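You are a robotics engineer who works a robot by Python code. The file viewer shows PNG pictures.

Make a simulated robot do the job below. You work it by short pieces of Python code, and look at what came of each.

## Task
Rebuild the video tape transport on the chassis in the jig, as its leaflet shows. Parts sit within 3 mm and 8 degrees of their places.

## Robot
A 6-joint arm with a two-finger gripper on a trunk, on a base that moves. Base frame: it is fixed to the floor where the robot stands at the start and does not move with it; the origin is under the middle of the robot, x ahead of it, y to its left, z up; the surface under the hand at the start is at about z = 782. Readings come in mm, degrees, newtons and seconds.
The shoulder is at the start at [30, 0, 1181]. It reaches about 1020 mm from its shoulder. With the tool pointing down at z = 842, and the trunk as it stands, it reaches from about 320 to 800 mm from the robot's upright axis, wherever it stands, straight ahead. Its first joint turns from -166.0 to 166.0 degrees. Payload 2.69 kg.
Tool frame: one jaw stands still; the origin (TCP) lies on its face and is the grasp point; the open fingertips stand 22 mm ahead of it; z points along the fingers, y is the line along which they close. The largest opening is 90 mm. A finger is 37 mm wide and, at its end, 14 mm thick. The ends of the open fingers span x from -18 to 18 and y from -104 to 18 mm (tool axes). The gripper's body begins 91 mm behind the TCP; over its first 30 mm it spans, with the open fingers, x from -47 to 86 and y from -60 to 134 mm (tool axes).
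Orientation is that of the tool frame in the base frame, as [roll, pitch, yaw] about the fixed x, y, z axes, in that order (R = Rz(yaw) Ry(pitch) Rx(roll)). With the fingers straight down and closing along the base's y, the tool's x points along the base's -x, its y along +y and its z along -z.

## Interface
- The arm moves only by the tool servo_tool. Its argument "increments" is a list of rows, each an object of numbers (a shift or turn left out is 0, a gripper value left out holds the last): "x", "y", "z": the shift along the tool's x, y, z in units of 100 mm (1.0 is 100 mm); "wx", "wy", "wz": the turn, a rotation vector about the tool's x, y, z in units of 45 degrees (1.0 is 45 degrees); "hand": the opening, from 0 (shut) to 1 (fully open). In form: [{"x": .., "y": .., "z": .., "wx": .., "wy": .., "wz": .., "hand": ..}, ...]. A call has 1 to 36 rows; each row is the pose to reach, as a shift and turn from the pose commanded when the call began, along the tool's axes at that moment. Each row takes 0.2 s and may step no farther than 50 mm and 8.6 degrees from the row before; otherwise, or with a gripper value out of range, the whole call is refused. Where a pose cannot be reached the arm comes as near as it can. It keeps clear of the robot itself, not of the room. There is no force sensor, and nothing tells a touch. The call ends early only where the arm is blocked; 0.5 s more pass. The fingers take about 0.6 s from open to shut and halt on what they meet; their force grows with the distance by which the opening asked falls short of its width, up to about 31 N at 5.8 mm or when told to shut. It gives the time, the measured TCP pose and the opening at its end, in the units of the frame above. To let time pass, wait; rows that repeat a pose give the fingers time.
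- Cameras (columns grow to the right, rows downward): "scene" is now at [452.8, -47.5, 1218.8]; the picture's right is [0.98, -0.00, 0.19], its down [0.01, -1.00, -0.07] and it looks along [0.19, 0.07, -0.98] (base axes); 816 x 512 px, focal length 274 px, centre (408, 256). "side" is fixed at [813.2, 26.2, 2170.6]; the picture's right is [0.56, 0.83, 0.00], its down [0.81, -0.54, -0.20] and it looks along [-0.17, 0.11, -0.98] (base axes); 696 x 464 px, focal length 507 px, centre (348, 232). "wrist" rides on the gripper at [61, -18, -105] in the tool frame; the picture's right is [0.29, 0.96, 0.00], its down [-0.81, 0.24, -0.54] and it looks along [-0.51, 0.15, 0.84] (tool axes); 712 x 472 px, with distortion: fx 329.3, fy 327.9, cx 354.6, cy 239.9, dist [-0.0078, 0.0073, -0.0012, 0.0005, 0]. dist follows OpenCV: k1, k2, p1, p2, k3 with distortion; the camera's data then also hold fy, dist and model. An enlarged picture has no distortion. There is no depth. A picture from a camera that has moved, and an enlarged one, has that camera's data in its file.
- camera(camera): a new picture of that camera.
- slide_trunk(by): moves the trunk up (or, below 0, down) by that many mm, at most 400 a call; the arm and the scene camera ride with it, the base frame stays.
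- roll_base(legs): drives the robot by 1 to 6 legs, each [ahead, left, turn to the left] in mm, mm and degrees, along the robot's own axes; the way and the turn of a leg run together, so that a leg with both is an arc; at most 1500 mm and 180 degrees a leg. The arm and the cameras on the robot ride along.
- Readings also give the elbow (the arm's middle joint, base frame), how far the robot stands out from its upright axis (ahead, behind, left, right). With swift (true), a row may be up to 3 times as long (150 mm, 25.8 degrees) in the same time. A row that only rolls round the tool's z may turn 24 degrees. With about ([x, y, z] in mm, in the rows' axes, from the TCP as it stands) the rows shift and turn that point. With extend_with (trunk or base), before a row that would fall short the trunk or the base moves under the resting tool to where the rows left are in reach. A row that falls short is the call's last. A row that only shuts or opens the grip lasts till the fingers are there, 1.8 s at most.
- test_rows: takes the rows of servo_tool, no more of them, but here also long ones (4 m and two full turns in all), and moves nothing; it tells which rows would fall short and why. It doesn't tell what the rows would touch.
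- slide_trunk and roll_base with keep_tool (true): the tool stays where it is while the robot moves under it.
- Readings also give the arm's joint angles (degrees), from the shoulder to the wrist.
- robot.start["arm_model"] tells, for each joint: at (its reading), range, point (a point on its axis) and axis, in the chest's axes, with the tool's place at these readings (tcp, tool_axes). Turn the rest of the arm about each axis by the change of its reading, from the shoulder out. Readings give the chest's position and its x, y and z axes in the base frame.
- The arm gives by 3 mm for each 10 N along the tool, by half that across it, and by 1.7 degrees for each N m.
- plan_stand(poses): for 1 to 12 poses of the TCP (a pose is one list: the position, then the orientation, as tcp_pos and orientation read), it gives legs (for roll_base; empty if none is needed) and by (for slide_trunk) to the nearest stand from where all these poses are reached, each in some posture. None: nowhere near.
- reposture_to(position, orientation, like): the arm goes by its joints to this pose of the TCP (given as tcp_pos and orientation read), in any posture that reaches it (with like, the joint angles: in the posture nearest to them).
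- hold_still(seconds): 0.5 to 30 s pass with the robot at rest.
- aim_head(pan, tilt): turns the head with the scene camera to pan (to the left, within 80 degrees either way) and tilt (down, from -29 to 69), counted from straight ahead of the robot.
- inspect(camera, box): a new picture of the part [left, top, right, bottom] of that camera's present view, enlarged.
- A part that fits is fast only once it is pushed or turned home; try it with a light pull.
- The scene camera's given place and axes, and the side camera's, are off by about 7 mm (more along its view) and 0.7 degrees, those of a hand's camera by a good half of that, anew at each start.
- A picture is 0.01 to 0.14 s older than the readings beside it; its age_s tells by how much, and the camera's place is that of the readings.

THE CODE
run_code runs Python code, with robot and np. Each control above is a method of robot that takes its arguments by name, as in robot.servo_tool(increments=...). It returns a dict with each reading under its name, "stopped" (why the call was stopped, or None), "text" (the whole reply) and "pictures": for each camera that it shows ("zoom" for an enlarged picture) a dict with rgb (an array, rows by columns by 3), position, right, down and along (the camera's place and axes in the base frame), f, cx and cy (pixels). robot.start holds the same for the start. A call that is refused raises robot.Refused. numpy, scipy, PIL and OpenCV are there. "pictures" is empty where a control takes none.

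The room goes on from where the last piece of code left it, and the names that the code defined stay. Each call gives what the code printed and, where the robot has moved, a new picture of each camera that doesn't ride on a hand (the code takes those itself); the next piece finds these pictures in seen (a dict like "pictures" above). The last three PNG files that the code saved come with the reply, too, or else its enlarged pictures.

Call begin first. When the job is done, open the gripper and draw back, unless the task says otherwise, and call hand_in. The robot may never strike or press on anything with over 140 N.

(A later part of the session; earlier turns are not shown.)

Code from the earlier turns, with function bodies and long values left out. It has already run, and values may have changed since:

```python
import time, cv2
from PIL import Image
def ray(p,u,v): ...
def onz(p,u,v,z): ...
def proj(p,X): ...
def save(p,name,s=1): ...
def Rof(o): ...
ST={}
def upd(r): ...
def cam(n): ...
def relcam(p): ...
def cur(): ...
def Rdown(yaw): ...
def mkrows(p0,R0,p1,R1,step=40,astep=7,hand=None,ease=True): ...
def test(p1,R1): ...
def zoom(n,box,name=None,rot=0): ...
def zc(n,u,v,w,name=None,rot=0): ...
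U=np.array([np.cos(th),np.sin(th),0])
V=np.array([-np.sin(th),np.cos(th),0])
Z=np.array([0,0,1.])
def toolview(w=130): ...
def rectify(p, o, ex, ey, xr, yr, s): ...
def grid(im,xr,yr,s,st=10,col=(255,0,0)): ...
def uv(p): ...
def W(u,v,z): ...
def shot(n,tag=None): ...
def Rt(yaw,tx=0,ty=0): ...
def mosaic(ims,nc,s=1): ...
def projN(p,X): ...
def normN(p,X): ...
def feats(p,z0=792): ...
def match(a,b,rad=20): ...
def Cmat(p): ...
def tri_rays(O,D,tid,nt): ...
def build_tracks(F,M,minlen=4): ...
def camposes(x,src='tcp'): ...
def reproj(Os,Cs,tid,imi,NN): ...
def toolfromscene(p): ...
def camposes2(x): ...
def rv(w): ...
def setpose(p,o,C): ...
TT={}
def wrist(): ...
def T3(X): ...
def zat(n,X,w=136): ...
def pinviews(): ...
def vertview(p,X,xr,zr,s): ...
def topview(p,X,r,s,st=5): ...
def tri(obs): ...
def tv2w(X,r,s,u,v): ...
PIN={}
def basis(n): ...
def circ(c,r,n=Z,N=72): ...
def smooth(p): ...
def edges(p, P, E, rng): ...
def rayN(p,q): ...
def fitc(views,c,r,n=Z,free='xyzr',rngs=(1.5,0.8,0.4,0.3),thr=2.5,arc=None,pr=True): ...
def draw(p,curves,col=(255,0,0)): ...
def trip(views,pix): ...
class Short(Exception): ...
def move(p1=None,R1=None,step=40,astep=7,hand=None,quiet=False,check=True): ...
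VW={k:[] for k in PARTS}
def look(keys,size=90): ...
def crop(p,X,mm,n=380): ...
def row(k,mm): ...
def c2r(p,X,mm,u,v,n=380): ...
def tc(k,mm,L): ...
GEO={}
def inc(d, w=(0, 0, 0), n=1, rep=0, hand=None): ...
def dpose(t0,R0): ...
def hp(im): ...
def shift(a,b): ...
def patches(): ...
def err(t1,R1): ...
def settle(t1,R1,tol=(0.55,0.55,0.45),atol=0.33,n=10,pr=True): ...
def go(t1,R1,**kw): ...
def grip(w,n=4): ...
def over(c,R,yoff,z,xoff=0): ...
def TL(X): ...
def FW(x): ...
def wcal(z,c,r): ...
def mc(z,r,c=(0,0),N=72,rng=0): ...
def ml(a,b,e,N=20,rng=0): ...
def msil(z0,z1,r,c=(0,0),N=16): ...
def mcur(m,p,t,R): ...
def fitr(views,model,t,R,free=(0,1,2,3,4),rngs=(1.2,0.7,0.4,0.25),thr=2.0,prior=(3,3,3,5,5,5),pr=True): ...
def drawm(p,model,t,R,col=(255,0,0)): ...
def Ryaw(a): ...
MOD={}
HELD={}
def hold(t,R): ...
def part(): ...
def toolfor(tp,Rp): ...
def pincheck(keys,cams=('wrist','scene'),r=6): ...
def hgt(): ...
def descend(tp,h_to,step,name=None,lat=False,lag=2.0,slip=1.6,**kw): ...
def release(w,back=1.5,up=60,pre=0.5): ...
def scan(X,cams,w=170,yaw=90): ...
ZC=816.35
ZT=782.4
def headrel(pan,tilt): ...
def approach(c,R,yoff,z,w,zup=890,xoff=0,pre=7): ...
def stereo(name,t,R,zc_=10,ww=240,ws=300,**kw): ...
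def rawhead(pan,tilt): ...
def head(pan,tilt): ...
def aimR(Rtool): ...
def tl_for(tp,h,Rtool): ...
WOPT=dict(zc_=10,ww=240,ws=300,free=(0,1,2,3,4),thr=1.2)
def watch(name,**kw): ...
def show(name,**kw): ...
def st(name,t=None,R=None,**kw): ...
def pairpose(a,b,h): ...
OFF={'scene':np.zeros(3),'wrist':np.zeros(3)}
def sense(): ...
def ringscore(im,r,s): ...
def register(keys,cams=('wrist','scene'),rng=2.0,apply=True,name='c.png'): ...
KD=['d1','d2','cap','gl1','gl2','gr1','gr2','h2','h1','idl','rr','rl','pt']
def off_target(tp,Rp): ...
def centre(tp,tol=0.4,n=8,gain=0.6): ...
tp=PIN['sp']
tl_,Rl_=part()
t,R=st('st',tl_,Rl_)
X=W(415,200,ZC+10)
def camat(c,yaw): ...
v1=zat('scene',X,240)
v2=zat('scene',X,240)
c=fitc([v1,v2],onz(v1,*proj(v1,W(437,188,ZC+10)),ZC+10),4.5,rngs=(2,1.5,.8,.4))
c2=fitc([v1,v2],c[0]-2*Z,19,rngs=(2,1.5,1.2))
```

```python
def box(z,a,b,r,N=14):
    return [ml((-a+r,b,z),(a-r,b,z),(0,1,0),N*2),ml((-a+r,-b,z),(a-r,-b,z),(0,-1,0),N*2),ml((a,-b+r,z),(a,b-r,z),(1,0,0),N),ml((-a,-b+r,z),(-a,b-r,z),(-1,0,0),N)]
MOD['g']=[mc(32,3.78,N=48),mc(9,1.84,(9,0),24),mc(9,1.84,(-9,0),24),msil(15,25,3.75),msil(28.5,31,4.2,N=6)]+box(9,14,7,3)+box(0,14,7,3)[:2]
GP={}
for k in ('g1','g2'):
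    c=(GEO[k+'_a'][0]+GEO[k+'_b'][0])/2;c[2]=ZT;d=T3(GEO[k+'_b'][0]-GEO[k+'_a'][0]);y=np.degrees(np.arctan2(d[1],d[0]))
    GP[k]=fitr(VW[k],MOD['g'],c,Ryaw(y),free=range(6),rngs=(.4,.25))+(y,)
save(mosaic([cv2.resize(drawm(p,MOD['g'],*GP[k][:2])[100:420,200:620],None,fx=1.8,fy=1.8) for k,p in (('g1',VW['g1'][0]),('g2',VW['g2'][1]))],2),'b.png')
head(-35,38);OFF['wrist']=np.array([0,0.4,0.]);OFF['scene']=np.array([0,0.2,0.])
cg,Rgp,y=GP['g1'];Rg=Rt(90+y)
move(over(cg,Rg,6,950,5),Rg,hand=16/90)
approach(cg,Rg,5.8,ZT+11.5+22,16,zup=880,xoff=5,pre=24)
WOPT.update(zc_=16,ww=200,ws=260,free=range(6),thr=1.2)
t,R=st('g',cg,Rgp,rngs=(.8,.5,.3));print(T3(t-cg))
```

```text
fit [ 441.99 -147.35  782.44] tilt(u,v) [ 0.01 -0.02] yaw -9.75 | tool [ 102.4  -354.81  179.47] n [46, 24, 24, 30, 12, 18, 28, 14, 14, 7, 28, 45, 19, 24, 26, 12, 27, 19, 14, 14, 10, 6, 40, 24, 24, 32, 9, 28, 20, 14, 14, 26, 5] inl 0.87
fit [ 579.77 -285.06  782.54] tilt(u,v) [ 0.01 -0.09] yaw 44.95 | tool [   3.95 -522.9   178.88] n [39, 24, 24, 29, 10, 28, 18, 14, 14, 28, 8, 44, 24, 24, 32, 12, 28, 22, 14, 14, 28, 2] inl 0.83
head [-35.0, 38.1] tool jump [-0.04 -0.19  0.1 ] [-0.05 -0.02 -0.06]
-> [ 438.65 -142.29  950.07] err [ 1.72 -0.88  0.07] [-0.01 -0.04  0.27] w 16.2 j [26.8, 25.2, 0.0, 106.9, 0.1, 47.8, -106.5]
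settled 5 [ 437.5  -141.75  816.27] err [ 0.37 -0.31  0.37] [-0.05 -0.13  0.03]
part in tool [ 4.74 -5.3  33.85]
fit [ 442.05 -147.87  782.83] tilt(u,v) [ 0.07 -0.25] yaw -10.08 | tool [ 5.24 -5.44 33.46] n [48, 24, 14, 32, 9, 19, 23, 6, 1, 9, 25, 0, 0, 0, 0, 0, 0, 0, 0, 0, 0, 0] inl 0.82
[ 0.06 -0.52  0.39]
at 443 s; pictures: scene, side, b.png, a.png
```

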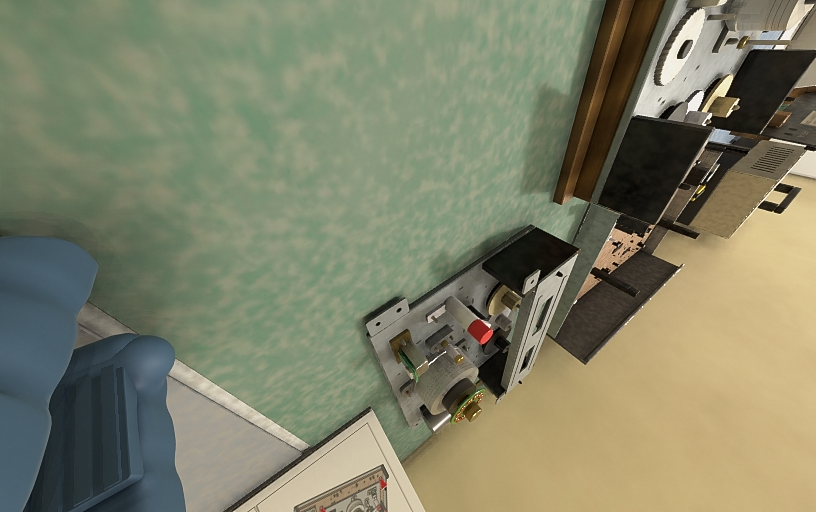

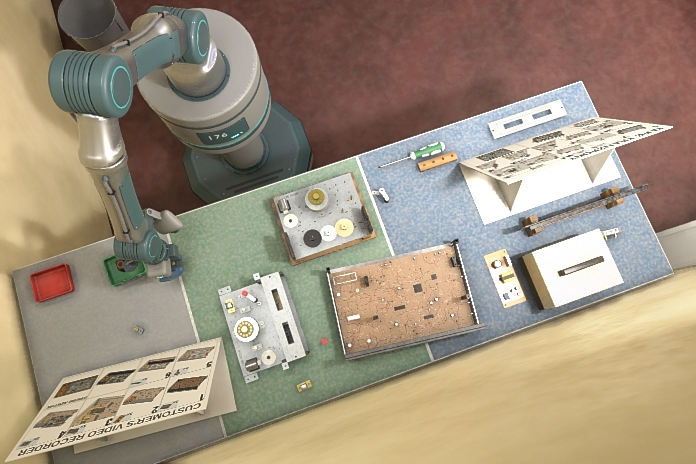

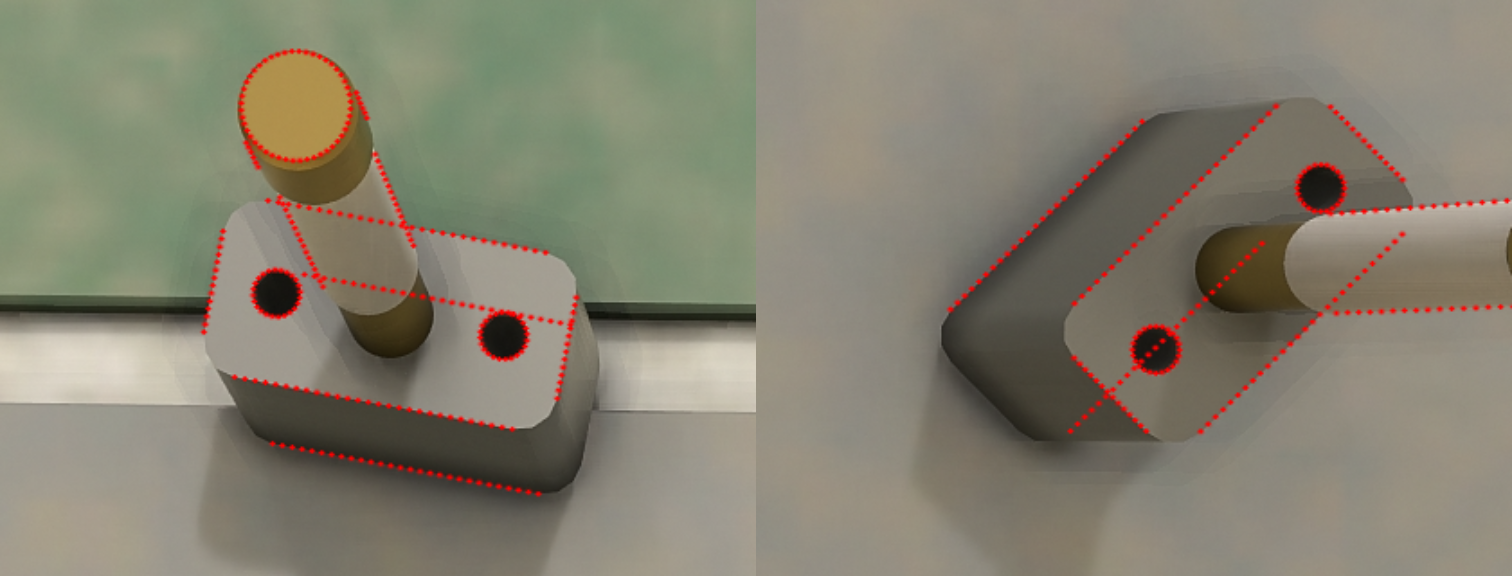

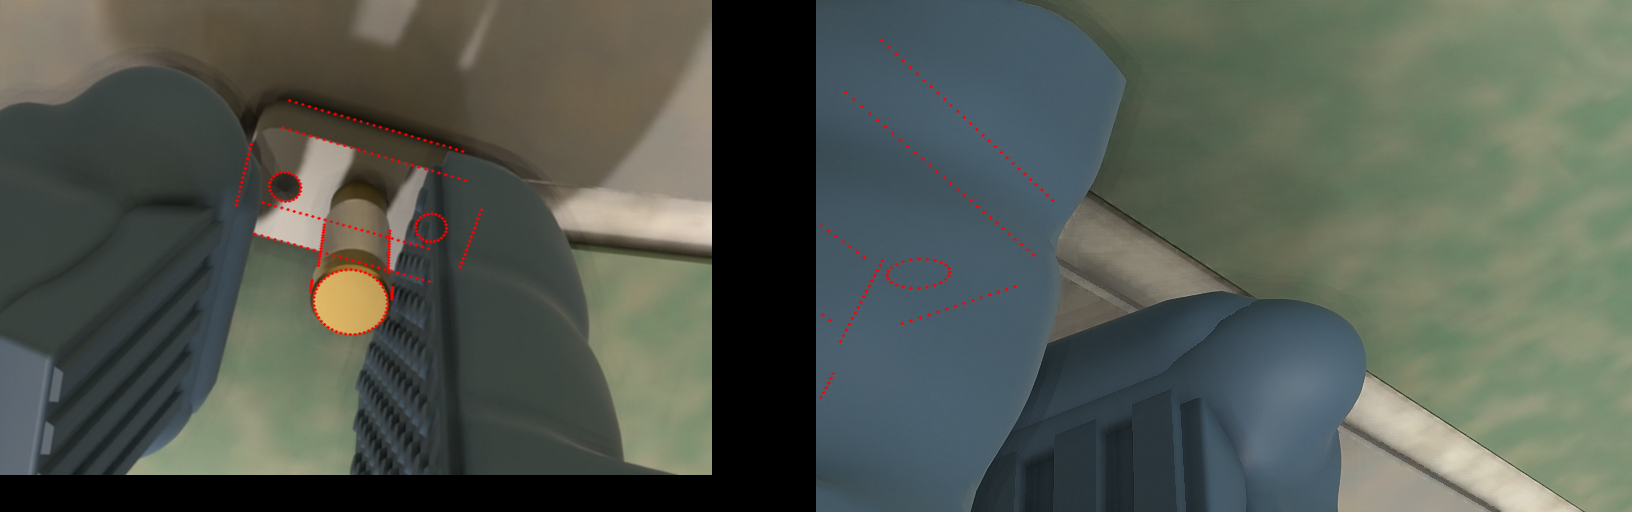

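```python
WOPT.update(ws=0,ww=160,rngs=(.8,.5,.3),prior=(3,3,0.3,5,5,5))
tg=t.copy()
go(over(tg,Rg,4.3,ZT+11.3+22,5),Rg,step=2,tol=(.5,.5,.5))
t,R=st('g',cg+0.0*Z,Rgp);print(T3(t-cg))
for w in (12.5,9.2,5.0): grip(w,3)
st('g')
inc([0,0,8],n=4);upd(robot.hold_still(seconds=1));sense();st('g');print(ST['gripper_width'])
```

```text
settled 7 [ 438.37 -141.94  816.17] err [-0.29  0.27  0.47] [-0.05 -0.13  0.03]
fit [ 442.04 -147.83  782.68] tilt(u,v) [-0.   -0.14] yaw -10.04 | tool [ 5.17 -4.53 33.5 ] n [48, 24, 15, 32, 11, 17, 23, 10, 0, 13, 27] inl 0.76
[ 0.04 -0.48  0.25]
grip 12.5 -> 12.3 [ 438.41 -142.02  815.26] None
grip 9.2 -> 9.4 [ 438.37 -142.34  815.37] None
grip 5.0 -> 7.6 [ 438.52 -142.29  815.17] None
fit [ 442.76 -147.76  781.94] tilt(u,v) [-2.77 -0.47] yaw -10.54 | tool [ 4.8  -5.22 33.19] n [30, 0, 16, 22, 11, 19, 18, 0, 1, 13, 27] inl 0.57
fit [ 442.68 -147.91  790.36] tilt(u,v) [-2.77  0.8 ] yaw -10.43 | tool [ 4.91 -5.27 33.17] n [48, 0, 16, 21, 9, 14, 16, 0, 0, 10, 26] inl 0.69
7.6
at 451 s; pictures: scene, side, a.png
```

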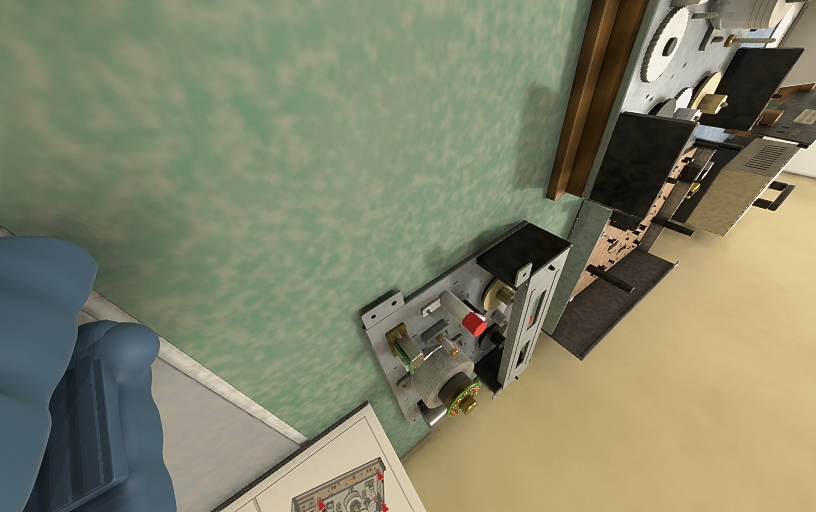

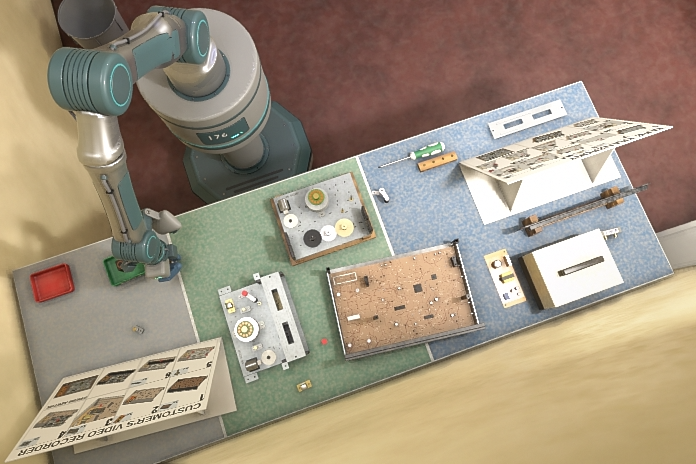

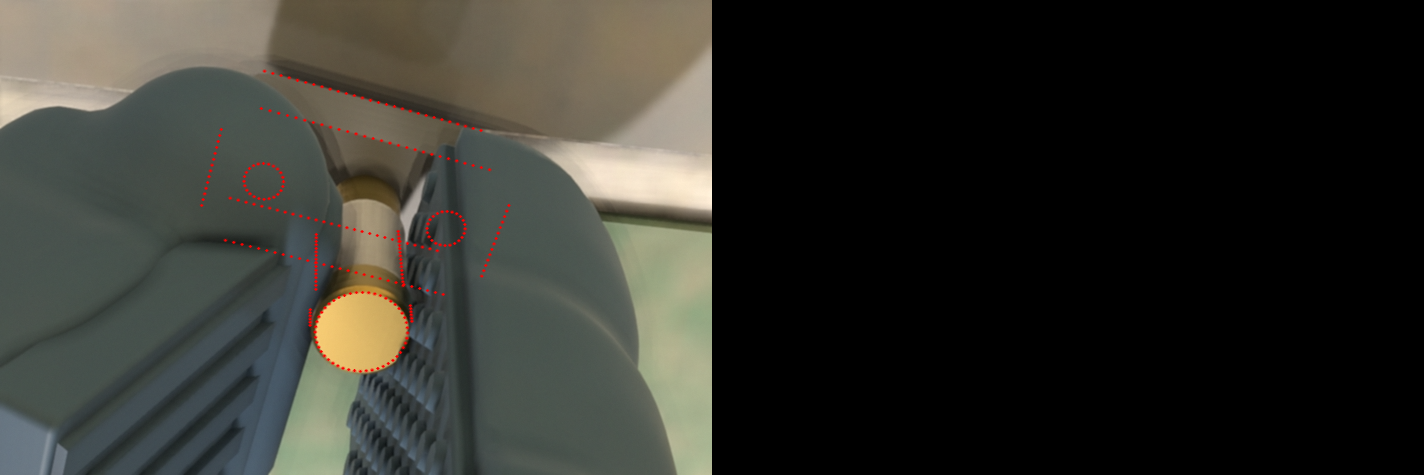

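```python
def zc_of(w): return -68.5+np.sqrt(79.5**2-(w+7-46.5)**2)
def occluded(p,Pw):
    R=p['R'];t=p['t']+R@(OFF['wrist']-[0,0.4,0]);P=(Pw-t)@R;o=R.T@(p['position']-t);w=ST['gripper_width']
    f=np.linspace(0.004,0.6,150)[None,:,None];Q=P[:,None]+f*(o-P)[:,None];x,y,z=Q[...,0],Q[...,1],Q[...,2]
    fx=(abs(x)<17.6)&(y>-0.35)&(y<23)&(z<22.6)
    cy,cz=-w-7,zc_of(w)
    bar=(np.maximum(abs(x)-11,0)**2+(y-cy)**2+(z-cz)**2<7.4**2)|((abs(x)-11)**2+(y-cy+2.5)**2+(z-cz+1.5)**2<9.5**2)
    sl=np.tan(np.arcsin((w+7-46.5)/79.5)+0.05)
    body=(abs(x)<16)&(z<cz)&(y<cy+6.5+sl*(cz-z)*1.0)&(y>cy-22+sl*(cz-z))
    return (fx|bar|body).any(1)
_edges=edges
OCC=[True]
def edges(p,P,E,rng):
    q,g=_edges(p,P,E,rng)
    if OCC[0] and 't' in p and np.linalg.norm(P.mean(0)-p['t'])<150 and np.linalg.norm(p['t']-TT['t'])<0.5: g=g*~occluded(p,P)
    return q,g
_mcur=mcur
def mcur(m,p,t,R):
    P,E,T=_mcur(m,p,t,R)
    if m.get('near'):
        o=R.T@(p['position']-t);d=o-P;d[:,2]=0;d/=np.linalg.norm(d,axis=1,keepdims=True);k=(E*d).sum(1)>m['near'];return P[k],E[k],T[k]
    return P,E,T
def near(m,v=0.15): m=dict(m);m['near']=v;return m
def drawm(p,model,t,R,col=(255,0,0)):
    L=[t+mcur(m,p,t,R)[0]@R.T for m in model];L=[P for P in L if len(P)]
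    if OCC[0] and np.linalg.norm(p['t']-TT['t'])<0.5: L=[P[~occluded(p,P)] for P in L]
    return draw(p,L,col)
g2c=GP['g2'][0]
for z0,r0 in((9,3.25),(13.5,3.75),(27,4.2)):
    fitc([VW['g2'][1]],g2c+z0*Z,r0,free='zr',arc=(0.2,1),rngs=(1.5,1,.5,.3))
```

```text
circle [ 579.77 -285.06  791.67] d 6.99 tilt [0. 0.] n [31] inl 0.84
circle [ 579.77 -285.06  797.5 ] d 7.50 tilt [0. 0.] n [31] inl 0.97
circle [ 579.77 -285.06  810.32] d 8.03 tilt [0. 0.] n [31] inl 0.94
at 451 s; pictures: none, as the robot has not moved
```

```python
MOD['g']=[mc(32,3.78,N=48),mc(9,1.84,(9,0),24),mc(9,1.84,(-9,0),24),msil(16,26,3.75),near(mc(9,3.4)),near(mc(15,3.75)),near(mc(27.6,4.1))]+box(9,14,7,3)+box(0,14,7,3)[:2]
OCC[0]=False;fitr(VW['g1'],MOD['g'],*GP['g1'][:2],free=range(6),rngs=(.4,.25));OCC[0]=True
WOPT.update(ww=130,prior=(3,3,0.15,5,5,5),rngs=(.6,.4,.25))
t=FW([5.0,-4.0,32.9]);t,R=st('g',t,Rgp)
save(Image.open('a.png').crop((0,0,712,475)).resize((1068,712)).__array__(),'b.png')
```

```text
fit [ 441.99 -147.35  782.44] tilt(u,v) [ 0.01 -0.03] yaw -9.76 | tool [ 4.5  -4.53 41.09] n [46, 24, 24, 29, 32, 31, 26, 18, 28, 14, 14, 6, 28, 45, 19, 24, 28, 31, 31, 31, 27, 19, 14, 14, 10, 6, 39, 24, 24, 30, 32, 32, 31, 28, 20, 14, 14, 26, 5] inl 0.85
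fit [ 441.66 -148.06  791.16] tilt(u,v) [-0.99  0.28] yaw -9.64 | tool [ 5.23 -4.29 32.36] n [41, 0, 0, 0, 12, 22, 23, 5, 16, 0, 0, 3, 20] inl 0.79
Traceback (most recent call last):
  File "code76", line 6, in <module>
    save(Image.open('a.png').crop((0,0,712,475)).resize((1068,712)).__array__(),'b.png')
         ^^^^^^^^^^^^^^^^^^^^^^^^^^^^^^^^^^^^^^^^^^^^^^^^^^^^^^^^^^^^^^^^^^^^
AttributeError: 'Image' object has no attribute '__array__'
at 451 s; pictures: a.png
```

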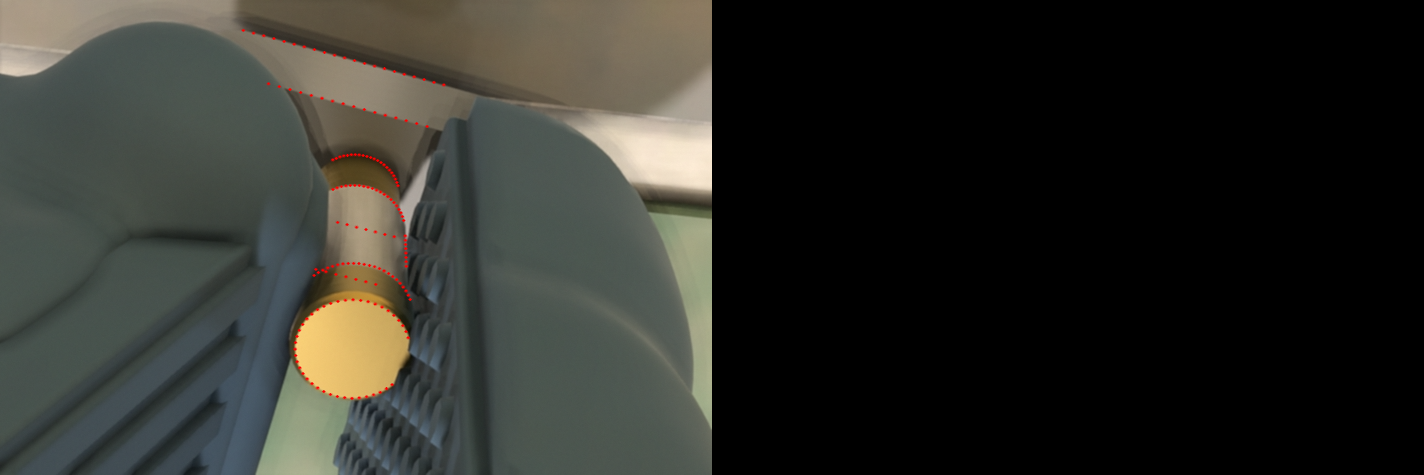

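```python
HELD['t']=HELD['t']+np.array([-0.1,0,0.25])
inc([0,0,130],n=6)
move(*toolfor(*pairpose('gl1','gl2',100)),step=30)
go(*toolfor(*pairpose('gl1','gl2',40)),step=15,tol=(.6,.6,1))
go(*toolfor(*pairpose('gl1','gl2',19)),step=8,tol=(.6,.6,1))
KA=['d1','d2','cap','gl1','gl2','gr1','gr2','h2','h1','idl','rr','rl','pt','ps']
register(KA);H0_=HELD['t'].copy();st('g');off_target(*pairpose('gl1','gl2',19))
save(wrist(),'b.png',1.5)
```

```text
-> [415.99 332.09 947.54] err [ 0.08  0.19 -1.53] [-0.2  -0.07 -0.23] w 7.6 j [-28.2, 25.0, 0.0, 107.8, 1.0, 48.1, -61.5]
settled 2 [416.49 331.88 889.44] err [ 0.58 -0.02  0.36] [-0.3   0.05  0.25]
settled 0 [416.24 331.39 868.  ] err [ 0.33 -0.52 -0.08] [ 0.13  0.1  -0.25]
wrist pins appear at [-0.19 -0.38] sd [0.03 0.06] 5
scene pins appear at [0.19 0.06] sd [0.03 0.05] 3
OFF {'scene': array([0.06, 0.39, 0.  ]), 'wrist': array([-0.38,  0.21, -0.  ])}
fit [419.64 326.7  835.8 ] tilt(u,v) [ 0.78 -0.28] yaw 0.08 | tool [ 4.93 -4.15 32.07] n [40, 0, 0, 0, 14, 22, 22, 3, 14, 0, 0, 3, 19] inl 0.77
part-target [ 0.12 -0.26] h 19.5 rot [ 0.28  0.78 -0.15]
at 460 s; pictures: scene, side, c.png, a.png, b.png
```

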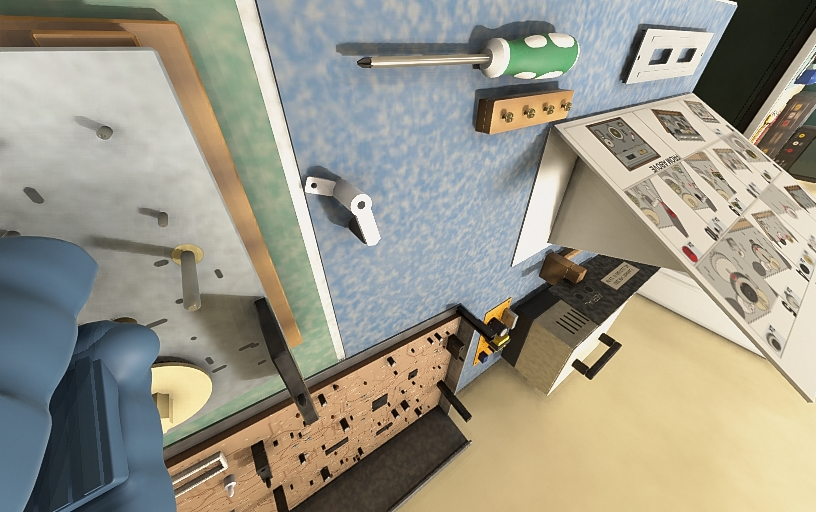

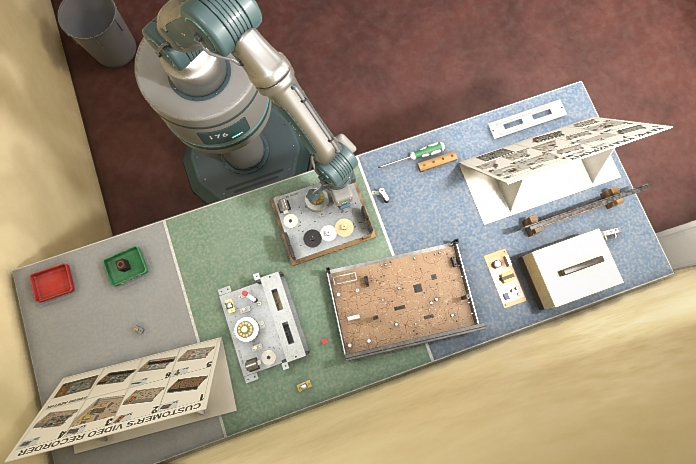

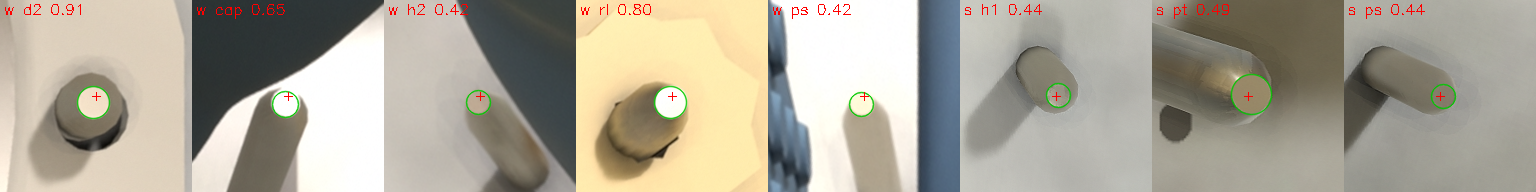

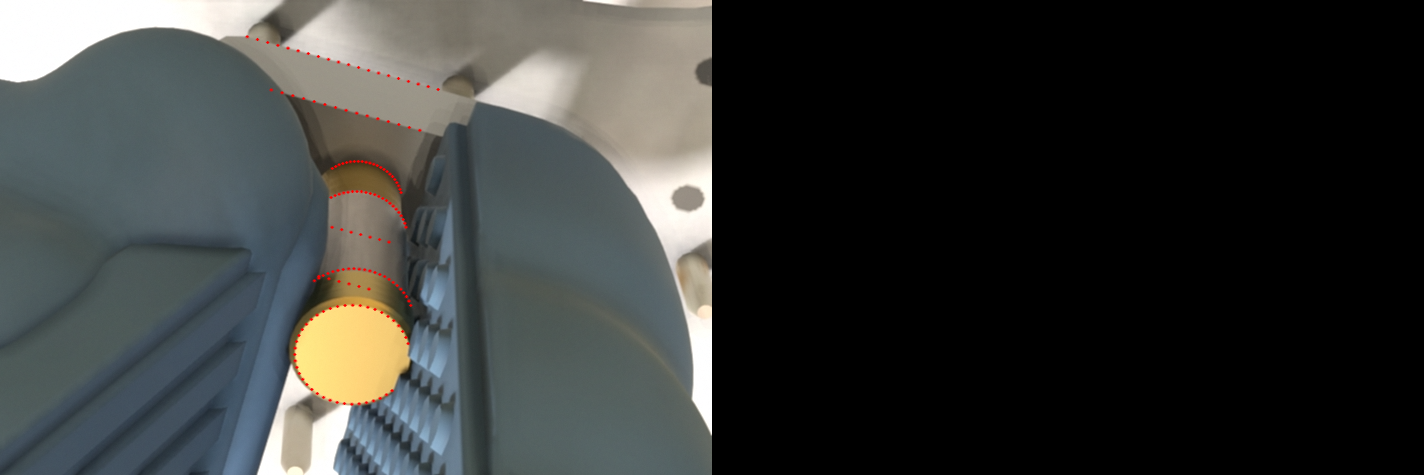

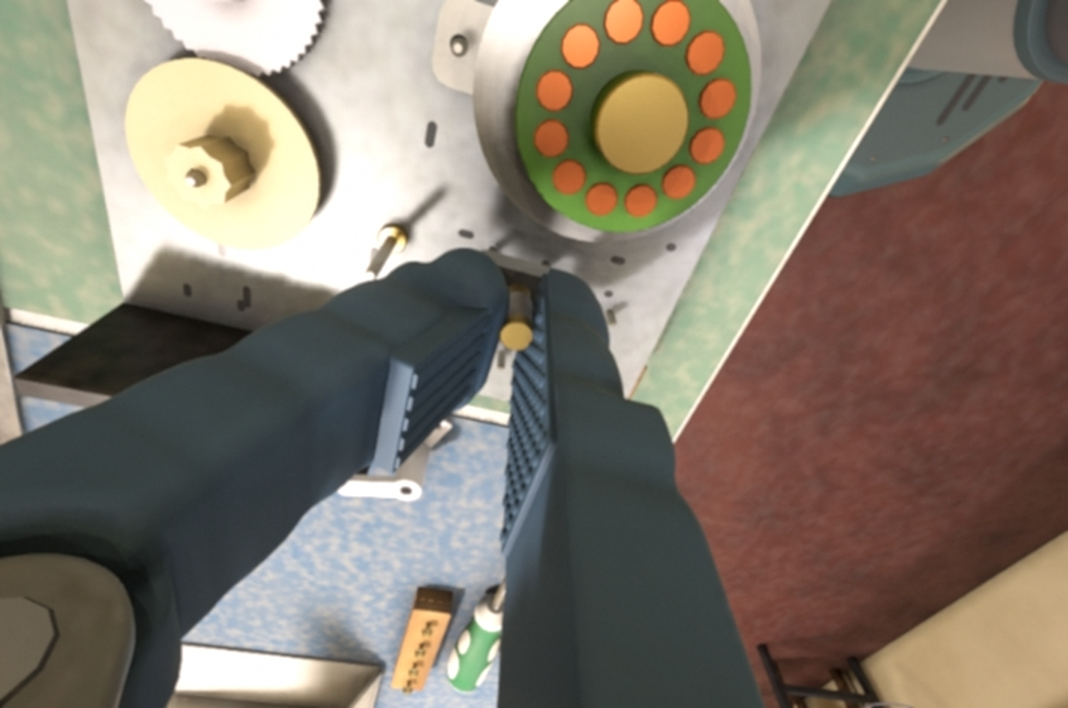

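```python
HELD['t']=HELD['t']+np.array([-0.18,0,0.42])
def watch(name,**kw):
    o=dict(WOPT);o.update(kw)
    t,R=part();X=t+R@[0,0,o['zc_']];vs=[zat('wrist',X,o['ww'])]
    if o['ws']: vs.append(zat('scene',X,o['ws']))
    t1,R1=fitr(vs,MOD[name],t,R,free=o['free'],pr=False,thr=o['thr'],prior=o.get('prior',(1,1,1,3,3,3)),rngs=o.get('rngs',(1.2,.7,.4,.25)));return vs,t1,R1
tp,Rp=pairpose('gl1','gl2',0)
descend(tp,15,4,None,lat=True);centre(tp,0.35)
ok=descend(tp,9,1.1,'g',lag=1.9,slip=1.3)
if ok: ok=descend(tp,3.0,1.5,'g',lag=2.2,slip=1.3)
show('g')
```

```text
h 15.2 lat 0.18 -0.14 lag 0.2 w 7.6
centred 0 [ 0.18 -0.14] h 15.2
h 14.3 lat -0.21 0.47 lag 0.1 w 7.6 inhand [ 0.   -0.18  0.33] tilt [ 0.77 -0.19]
h 12.9 lat 0.23 0.49 lag -0.2 w 7.6 inhand [-0.   -0.14  0.21] tilt [ 0.73 -0.13]
h 12.0 lat -0.04 0.20 lag -0.1 w 7.6 inhand [ 0.04 -0.2   0.36] tilt [ 0.71 -0.18]
h 11.4 lat -0.23 0.05 lag 0.4 w 7.6 inhand [ 0.04 -0.25  0.52] tilt [ 0.75 -0.25]
h 10.9 lat -0.40 0.00 lag 0.9 w 7.6 inhand [ 0.04 -0.19  0.34] tilt [ 0.69 -0.2 ]
h 9.4 lat -0.37 -0.20 lag 0.4 w 7.6 inhand [ 0.05 -0.18  0.31] tilt [ 0.63 -0.19]
h 9.0 lat -0.41 -0.31 lag 0.9 w 7.6 inhand [ 0.09 -0.2   0.36] tilt [ 0.55 -0.23]
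h 6.9 lat -0.36 0.39 lag 0.1 w 7.6 inhand [ 0.06 -0.22  0.42] tilt [ 0.6  -0.21]
h 6.4 lat -0.37 0.32 lag 0.8 w 7.6 inhand [ 0.05 -0.2   0.36] tilt [ 0.63 -0.2 ]
h 4.7 lat -0.37 0.20 lag 0.4 w 7.6 inhand [ 0.06 -0.27  0.53] tilt [ 0.65 -0.25]
h 4.1 lat -0.30 0.57 lag 1.1 w 7.6 inhand [ 0.03 -0.48  0.7 ] tilt [0.73 0.01]
at 466 s; pictures: scene, side, a.png
```

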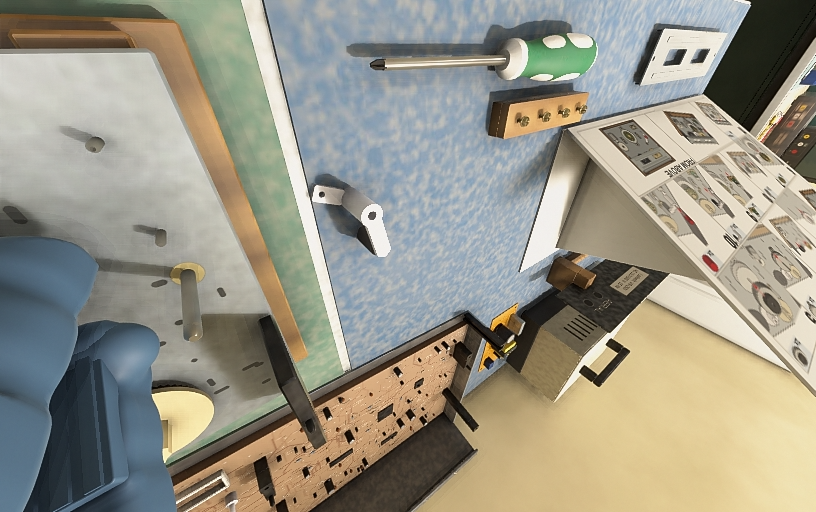

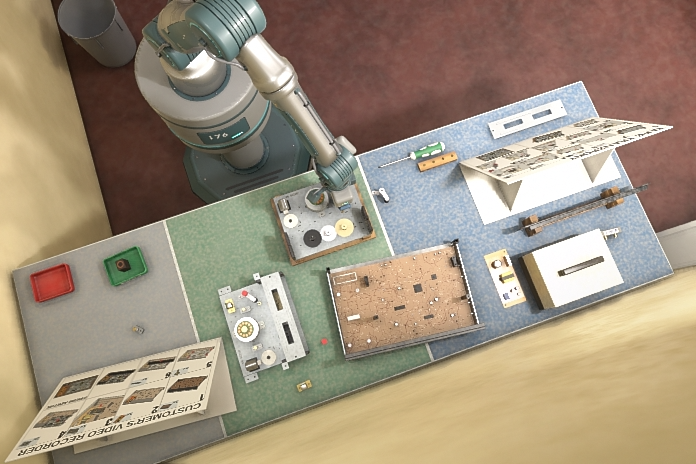

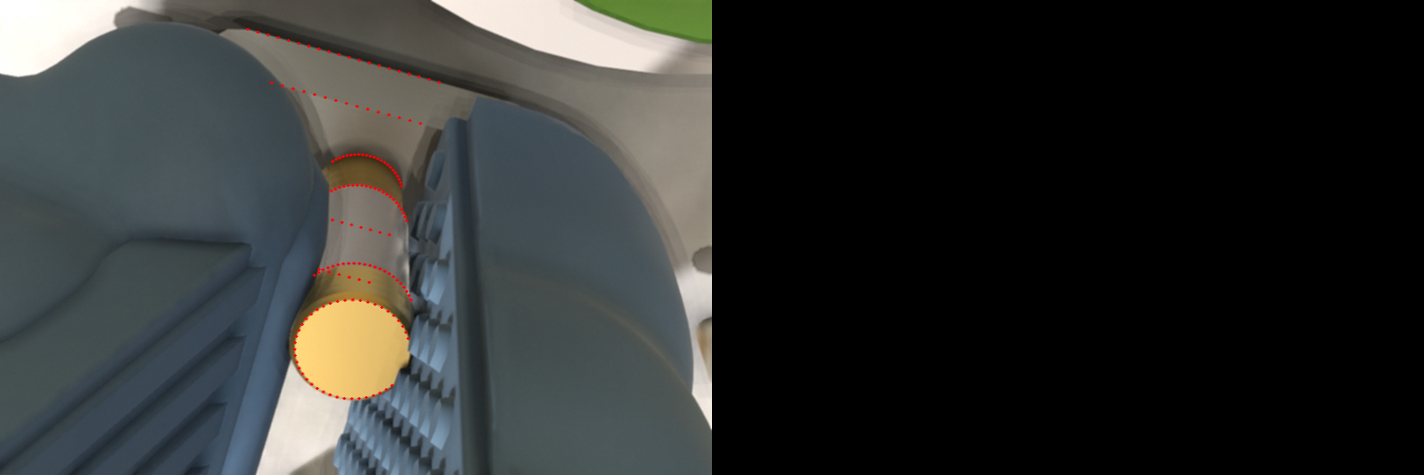

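```python
inc([0,0,-1.0]);print(hgt())
grip(14);inc(TT['R'][:,1]*1.2+Z*1.0)
t,R=st('g',tp,Rp,prior=(3,3,3,5,5,5),rngs=(1.2,.8,.5,.3));print('h',t[2]-ZC)
inc(Z*12,n=2);inc(Z*25,n=2)
t,R=st('g',tp,Rp,prior=(3,3,3,5,5,5),rngs=(1.2,.8,.5,.3),ws=200);print('h',t[2]-ZC)
inc(Z*60,n=3)
```

```text
2.468393945097773
grip 14 -> 13.5 [415.61 332.8  850.93] None
fit [419.93 326.92 817.75] tilt(u,v) [-0.05 -0.21] yaw 0.34 | tool [ 4.87 -6.42 34.81] n [48, 0, 0, 32, 27, 31, 30, 9, 22, 0, 0, 4, 17] inl 0.72
h 1.3960142498191317
fit [419.89 327.34 816.25] tilt(u,v) [0.01 0.11] yaw 0.08 | tool [ 4.35 -6.98 71.81] n [37, 23, 21, 29, 22, 30, 31, 20, 28, 14, 11, 14, 23, 0, 0, 0, 0, 0, 0, 0, 26, 0, 0, 0, 28, 0] inl 0.76
h -0.10299833987437523
at 471 s; pictures: scene, side, a.png
```

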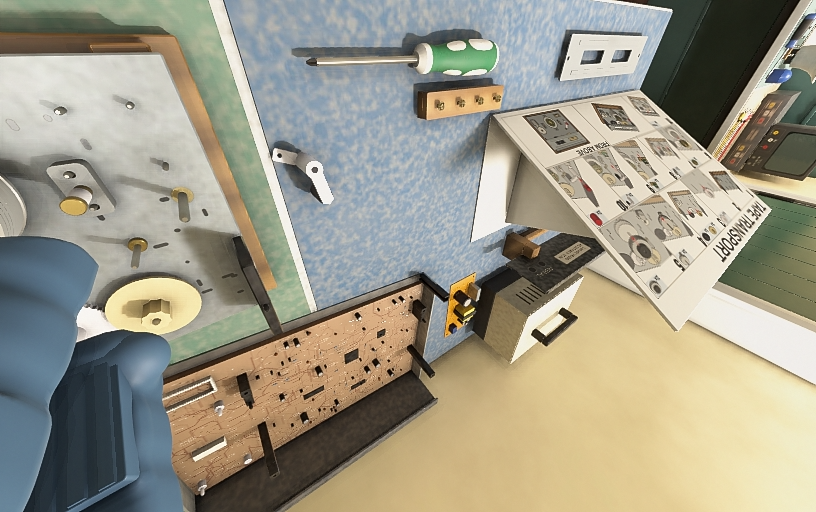

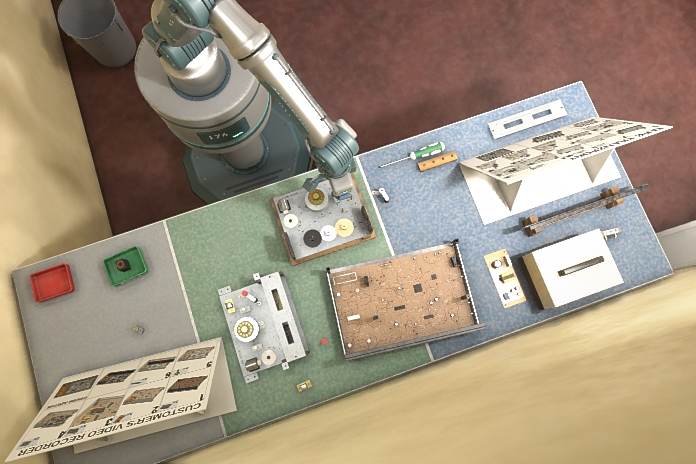

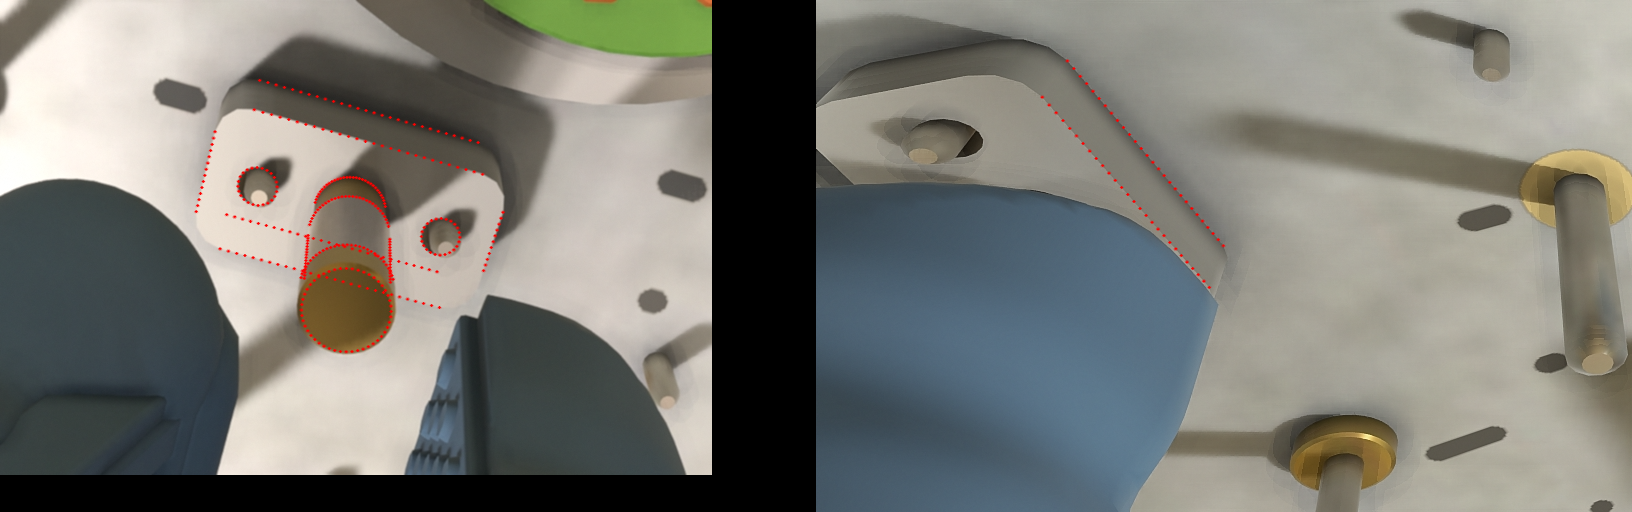

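```python
OFF['wrist']=np.array([-0.2,0.1,0.]);OFF['scene']=np.array([0,0.2,0.])
cg,Rgp,y=GP['g2'];cg=cg.copy();cg[2]=ZT;Rg=Rt(90+y)
move(W(480,-50,950),Rt(100),hand=16/90,quiet=True)
move(over(cg,Rg,6,900,-3),Rg)
approach(cg,Rg,5.8,ZT+11.5+22,16,zup=880,xoff=-3,pre=24)
t,R=st('g',cg,Rgp,ww=160,rngs=(.9,.5,.3));print(T3(t-cg))
```

```text
-> [ 576.73 -292.87  899.76] err [-0.9  -1.45 -0.24] [ 0.42  0.19 -0.  ] w 16.1 j [32.9, 54.2, 0.0, 61.3, 0.2, 64.7, -167.0]
settled 1 [ 577.33 -291.22  815.92] err [-0.44  0.06  0.02] [ 0.27  0.15 -0.03]
part in tool [-2.47 -6.02 33.54]
fit [ 579.82 -285.16  782.8 ] tilt(u,v) [0.09 0.01] yaw 44.85 | tool [-2.38 -5.99 33.14] n [43, 13, 0, 31, 24, 31, 31, 15, 19, 0, 0, 7, 22] inl 0.76
[ 0.05 -0.09  0.4 ]
at 482 s; pictures: scene, side, a.png
```

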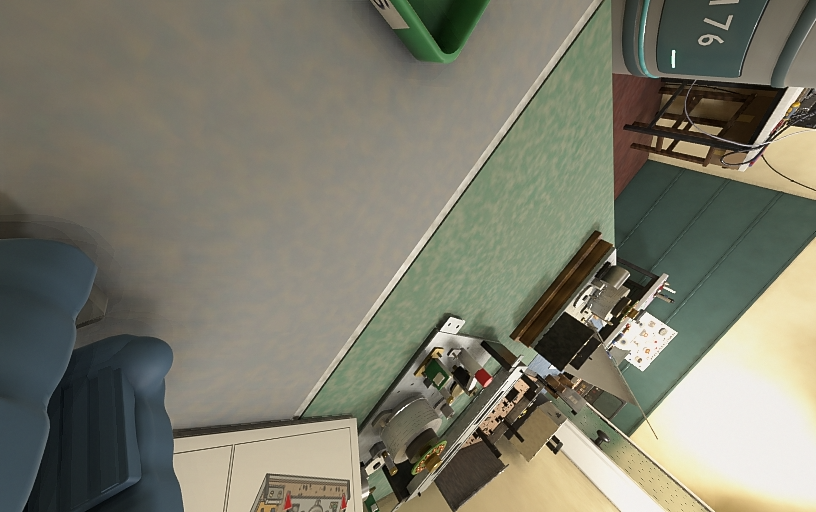

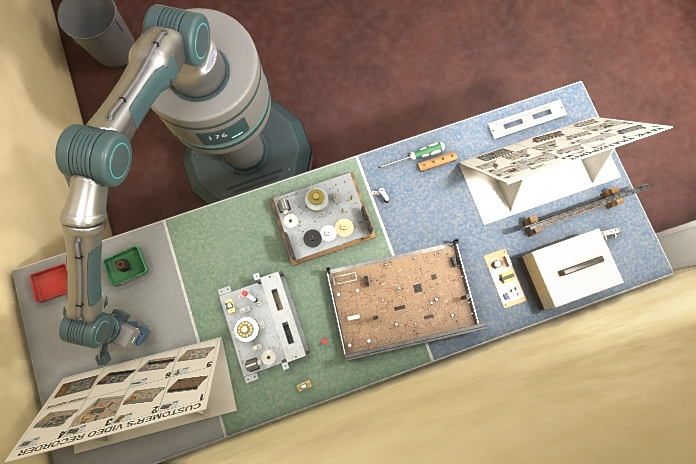

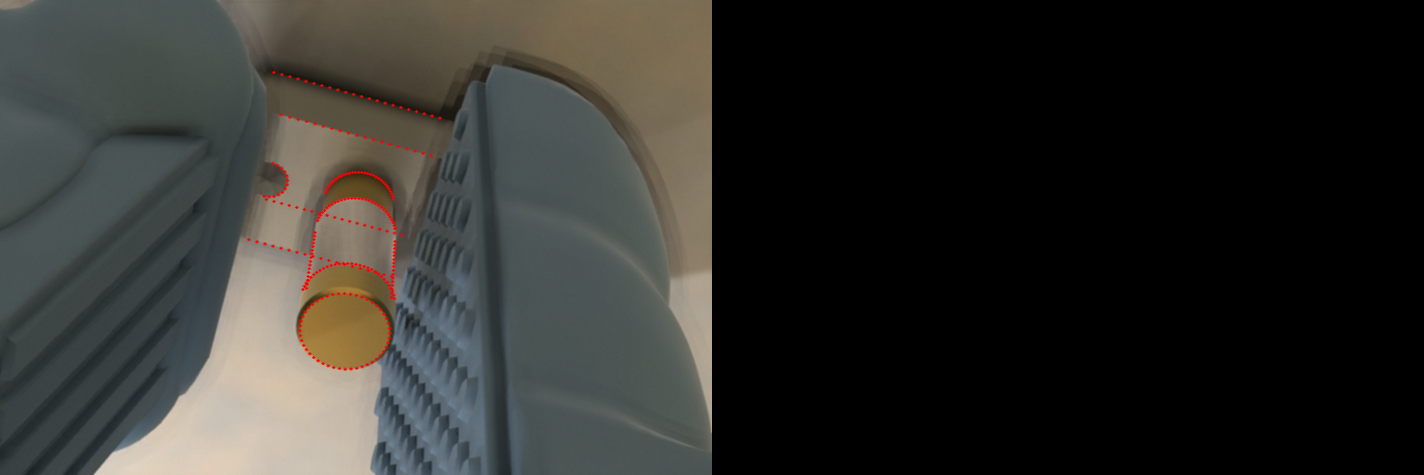

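```python
go(over(cg,Rg,4.5,ZT+11.3+22,-3),Rg,step=2,tol=(.5,.5,.5))
t,R=st('g',cg,Rgp);print(T3(t-cg))
for w in (12.5,9.2,5.0): grip(w,3)
st('g',cg+TT['R'][:,1]*0.2,Rgp);print('table z in tool',TL(cg))
inc([0,0,8],n=4);upd(robot.hold_still(seconds=1));sense();st('g');print(ST['gripper_width'])
if 6.5<ST['gripper_width']<9:
    inc([0,0,70],n=4)
    move(W(470,-50,950),Rt(100),quiet=True,step=30)
    move(*toolfor(*pairpose('gr1','gr2',100)),step=30)
    go(*toolfor(*pairpose('gr1','gr2',42)),step=15,tol=(.6,.6,1))
    register(KA);st('g');off_target(*pairpose('gr1','gr2',19))
    save(wrist(),'b.png',1.5)
```

```text
settled 6 [ 578.9  -290.78  816.03] err [ 0.21 -0.42  0.33] [-0.03 -0.16 -0.03]
fit [ 580.15 -284.6   782.65] tilt(u,v) [-0.05  0.03] yaw 44.86 | tool [-3.58 -5.2  33.38] n [43, 17, 0, 26, 22, 31, 31, 16, 19, 0, 0, 7, 21] inl 0.80
[0.38 0.47 0.25]
grip 12.5 -> 13.0 [ 578.86 -290.56  815.53] None
grip 9.2 -> 9.8 [ 579.25 -290.76  815.84] None
grip 5.0 -> 8.0 [ 579.36 -290.55  815.75] None
fit [ 580.06 -285.03  783.32] tilt(u,v) [-0.89 -0.31] yaw 44.62 | tool [-3.53 -4.35 32.43] n [40, 0, 0, 1, 13, 20, 25, 2, 7, 0, 0, 4, 10] inl 0.71
table z in tool [-3.71 -4.12 33.34]
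fit [ 578.71 -285.12  790.26] tilt(u,v) [-0.83 -0.22] yaw 44.65 | tool [-3.52 -4.3  32.4 ] n [40, 0, 0, 1, 13, 19, 26, 6, 7, 0, 0, 5, 10] inl 0.70
8.0
-> [414.31 219.16 950.55] err [-1.48 -0.05  1.77] [0.19 0.   0.05] w 8.0 j [-16.0, 19.3, 0.0, 116.5, 1.0, 44.6, -74.4]
settled 1 [416.19 219.52 890.77] err [ 0.39  0.31 -0.01] [0.16 0.   0.07]
wrist pins appear at [ 0.25 -0.62] sd [0.05 0.27] 5
scene pins appear at [0.16 0.12] sd [0.09 0.05] 12
OFF {'scene': array([0.12, 0.36, 0.  ]), 'wrist': array([-0.83,  0.34,  0.01])}
fit [420.04 223.8  858.67] tilt(u,v) [-0.31 -0.34] yaw 0.21 | tool [-4.02 -4.28 32.08] n [41, 0, 0, 0, 13, 20, 25, 4, 7, 0, 0, 2, 10] inl 0.77
part-target [0.36 0.9 ] h 42.3 rot [ 0.34 -0.31 -0.18]
at 499 s; pictures: scene, side, c.png, a.png, b.png
```

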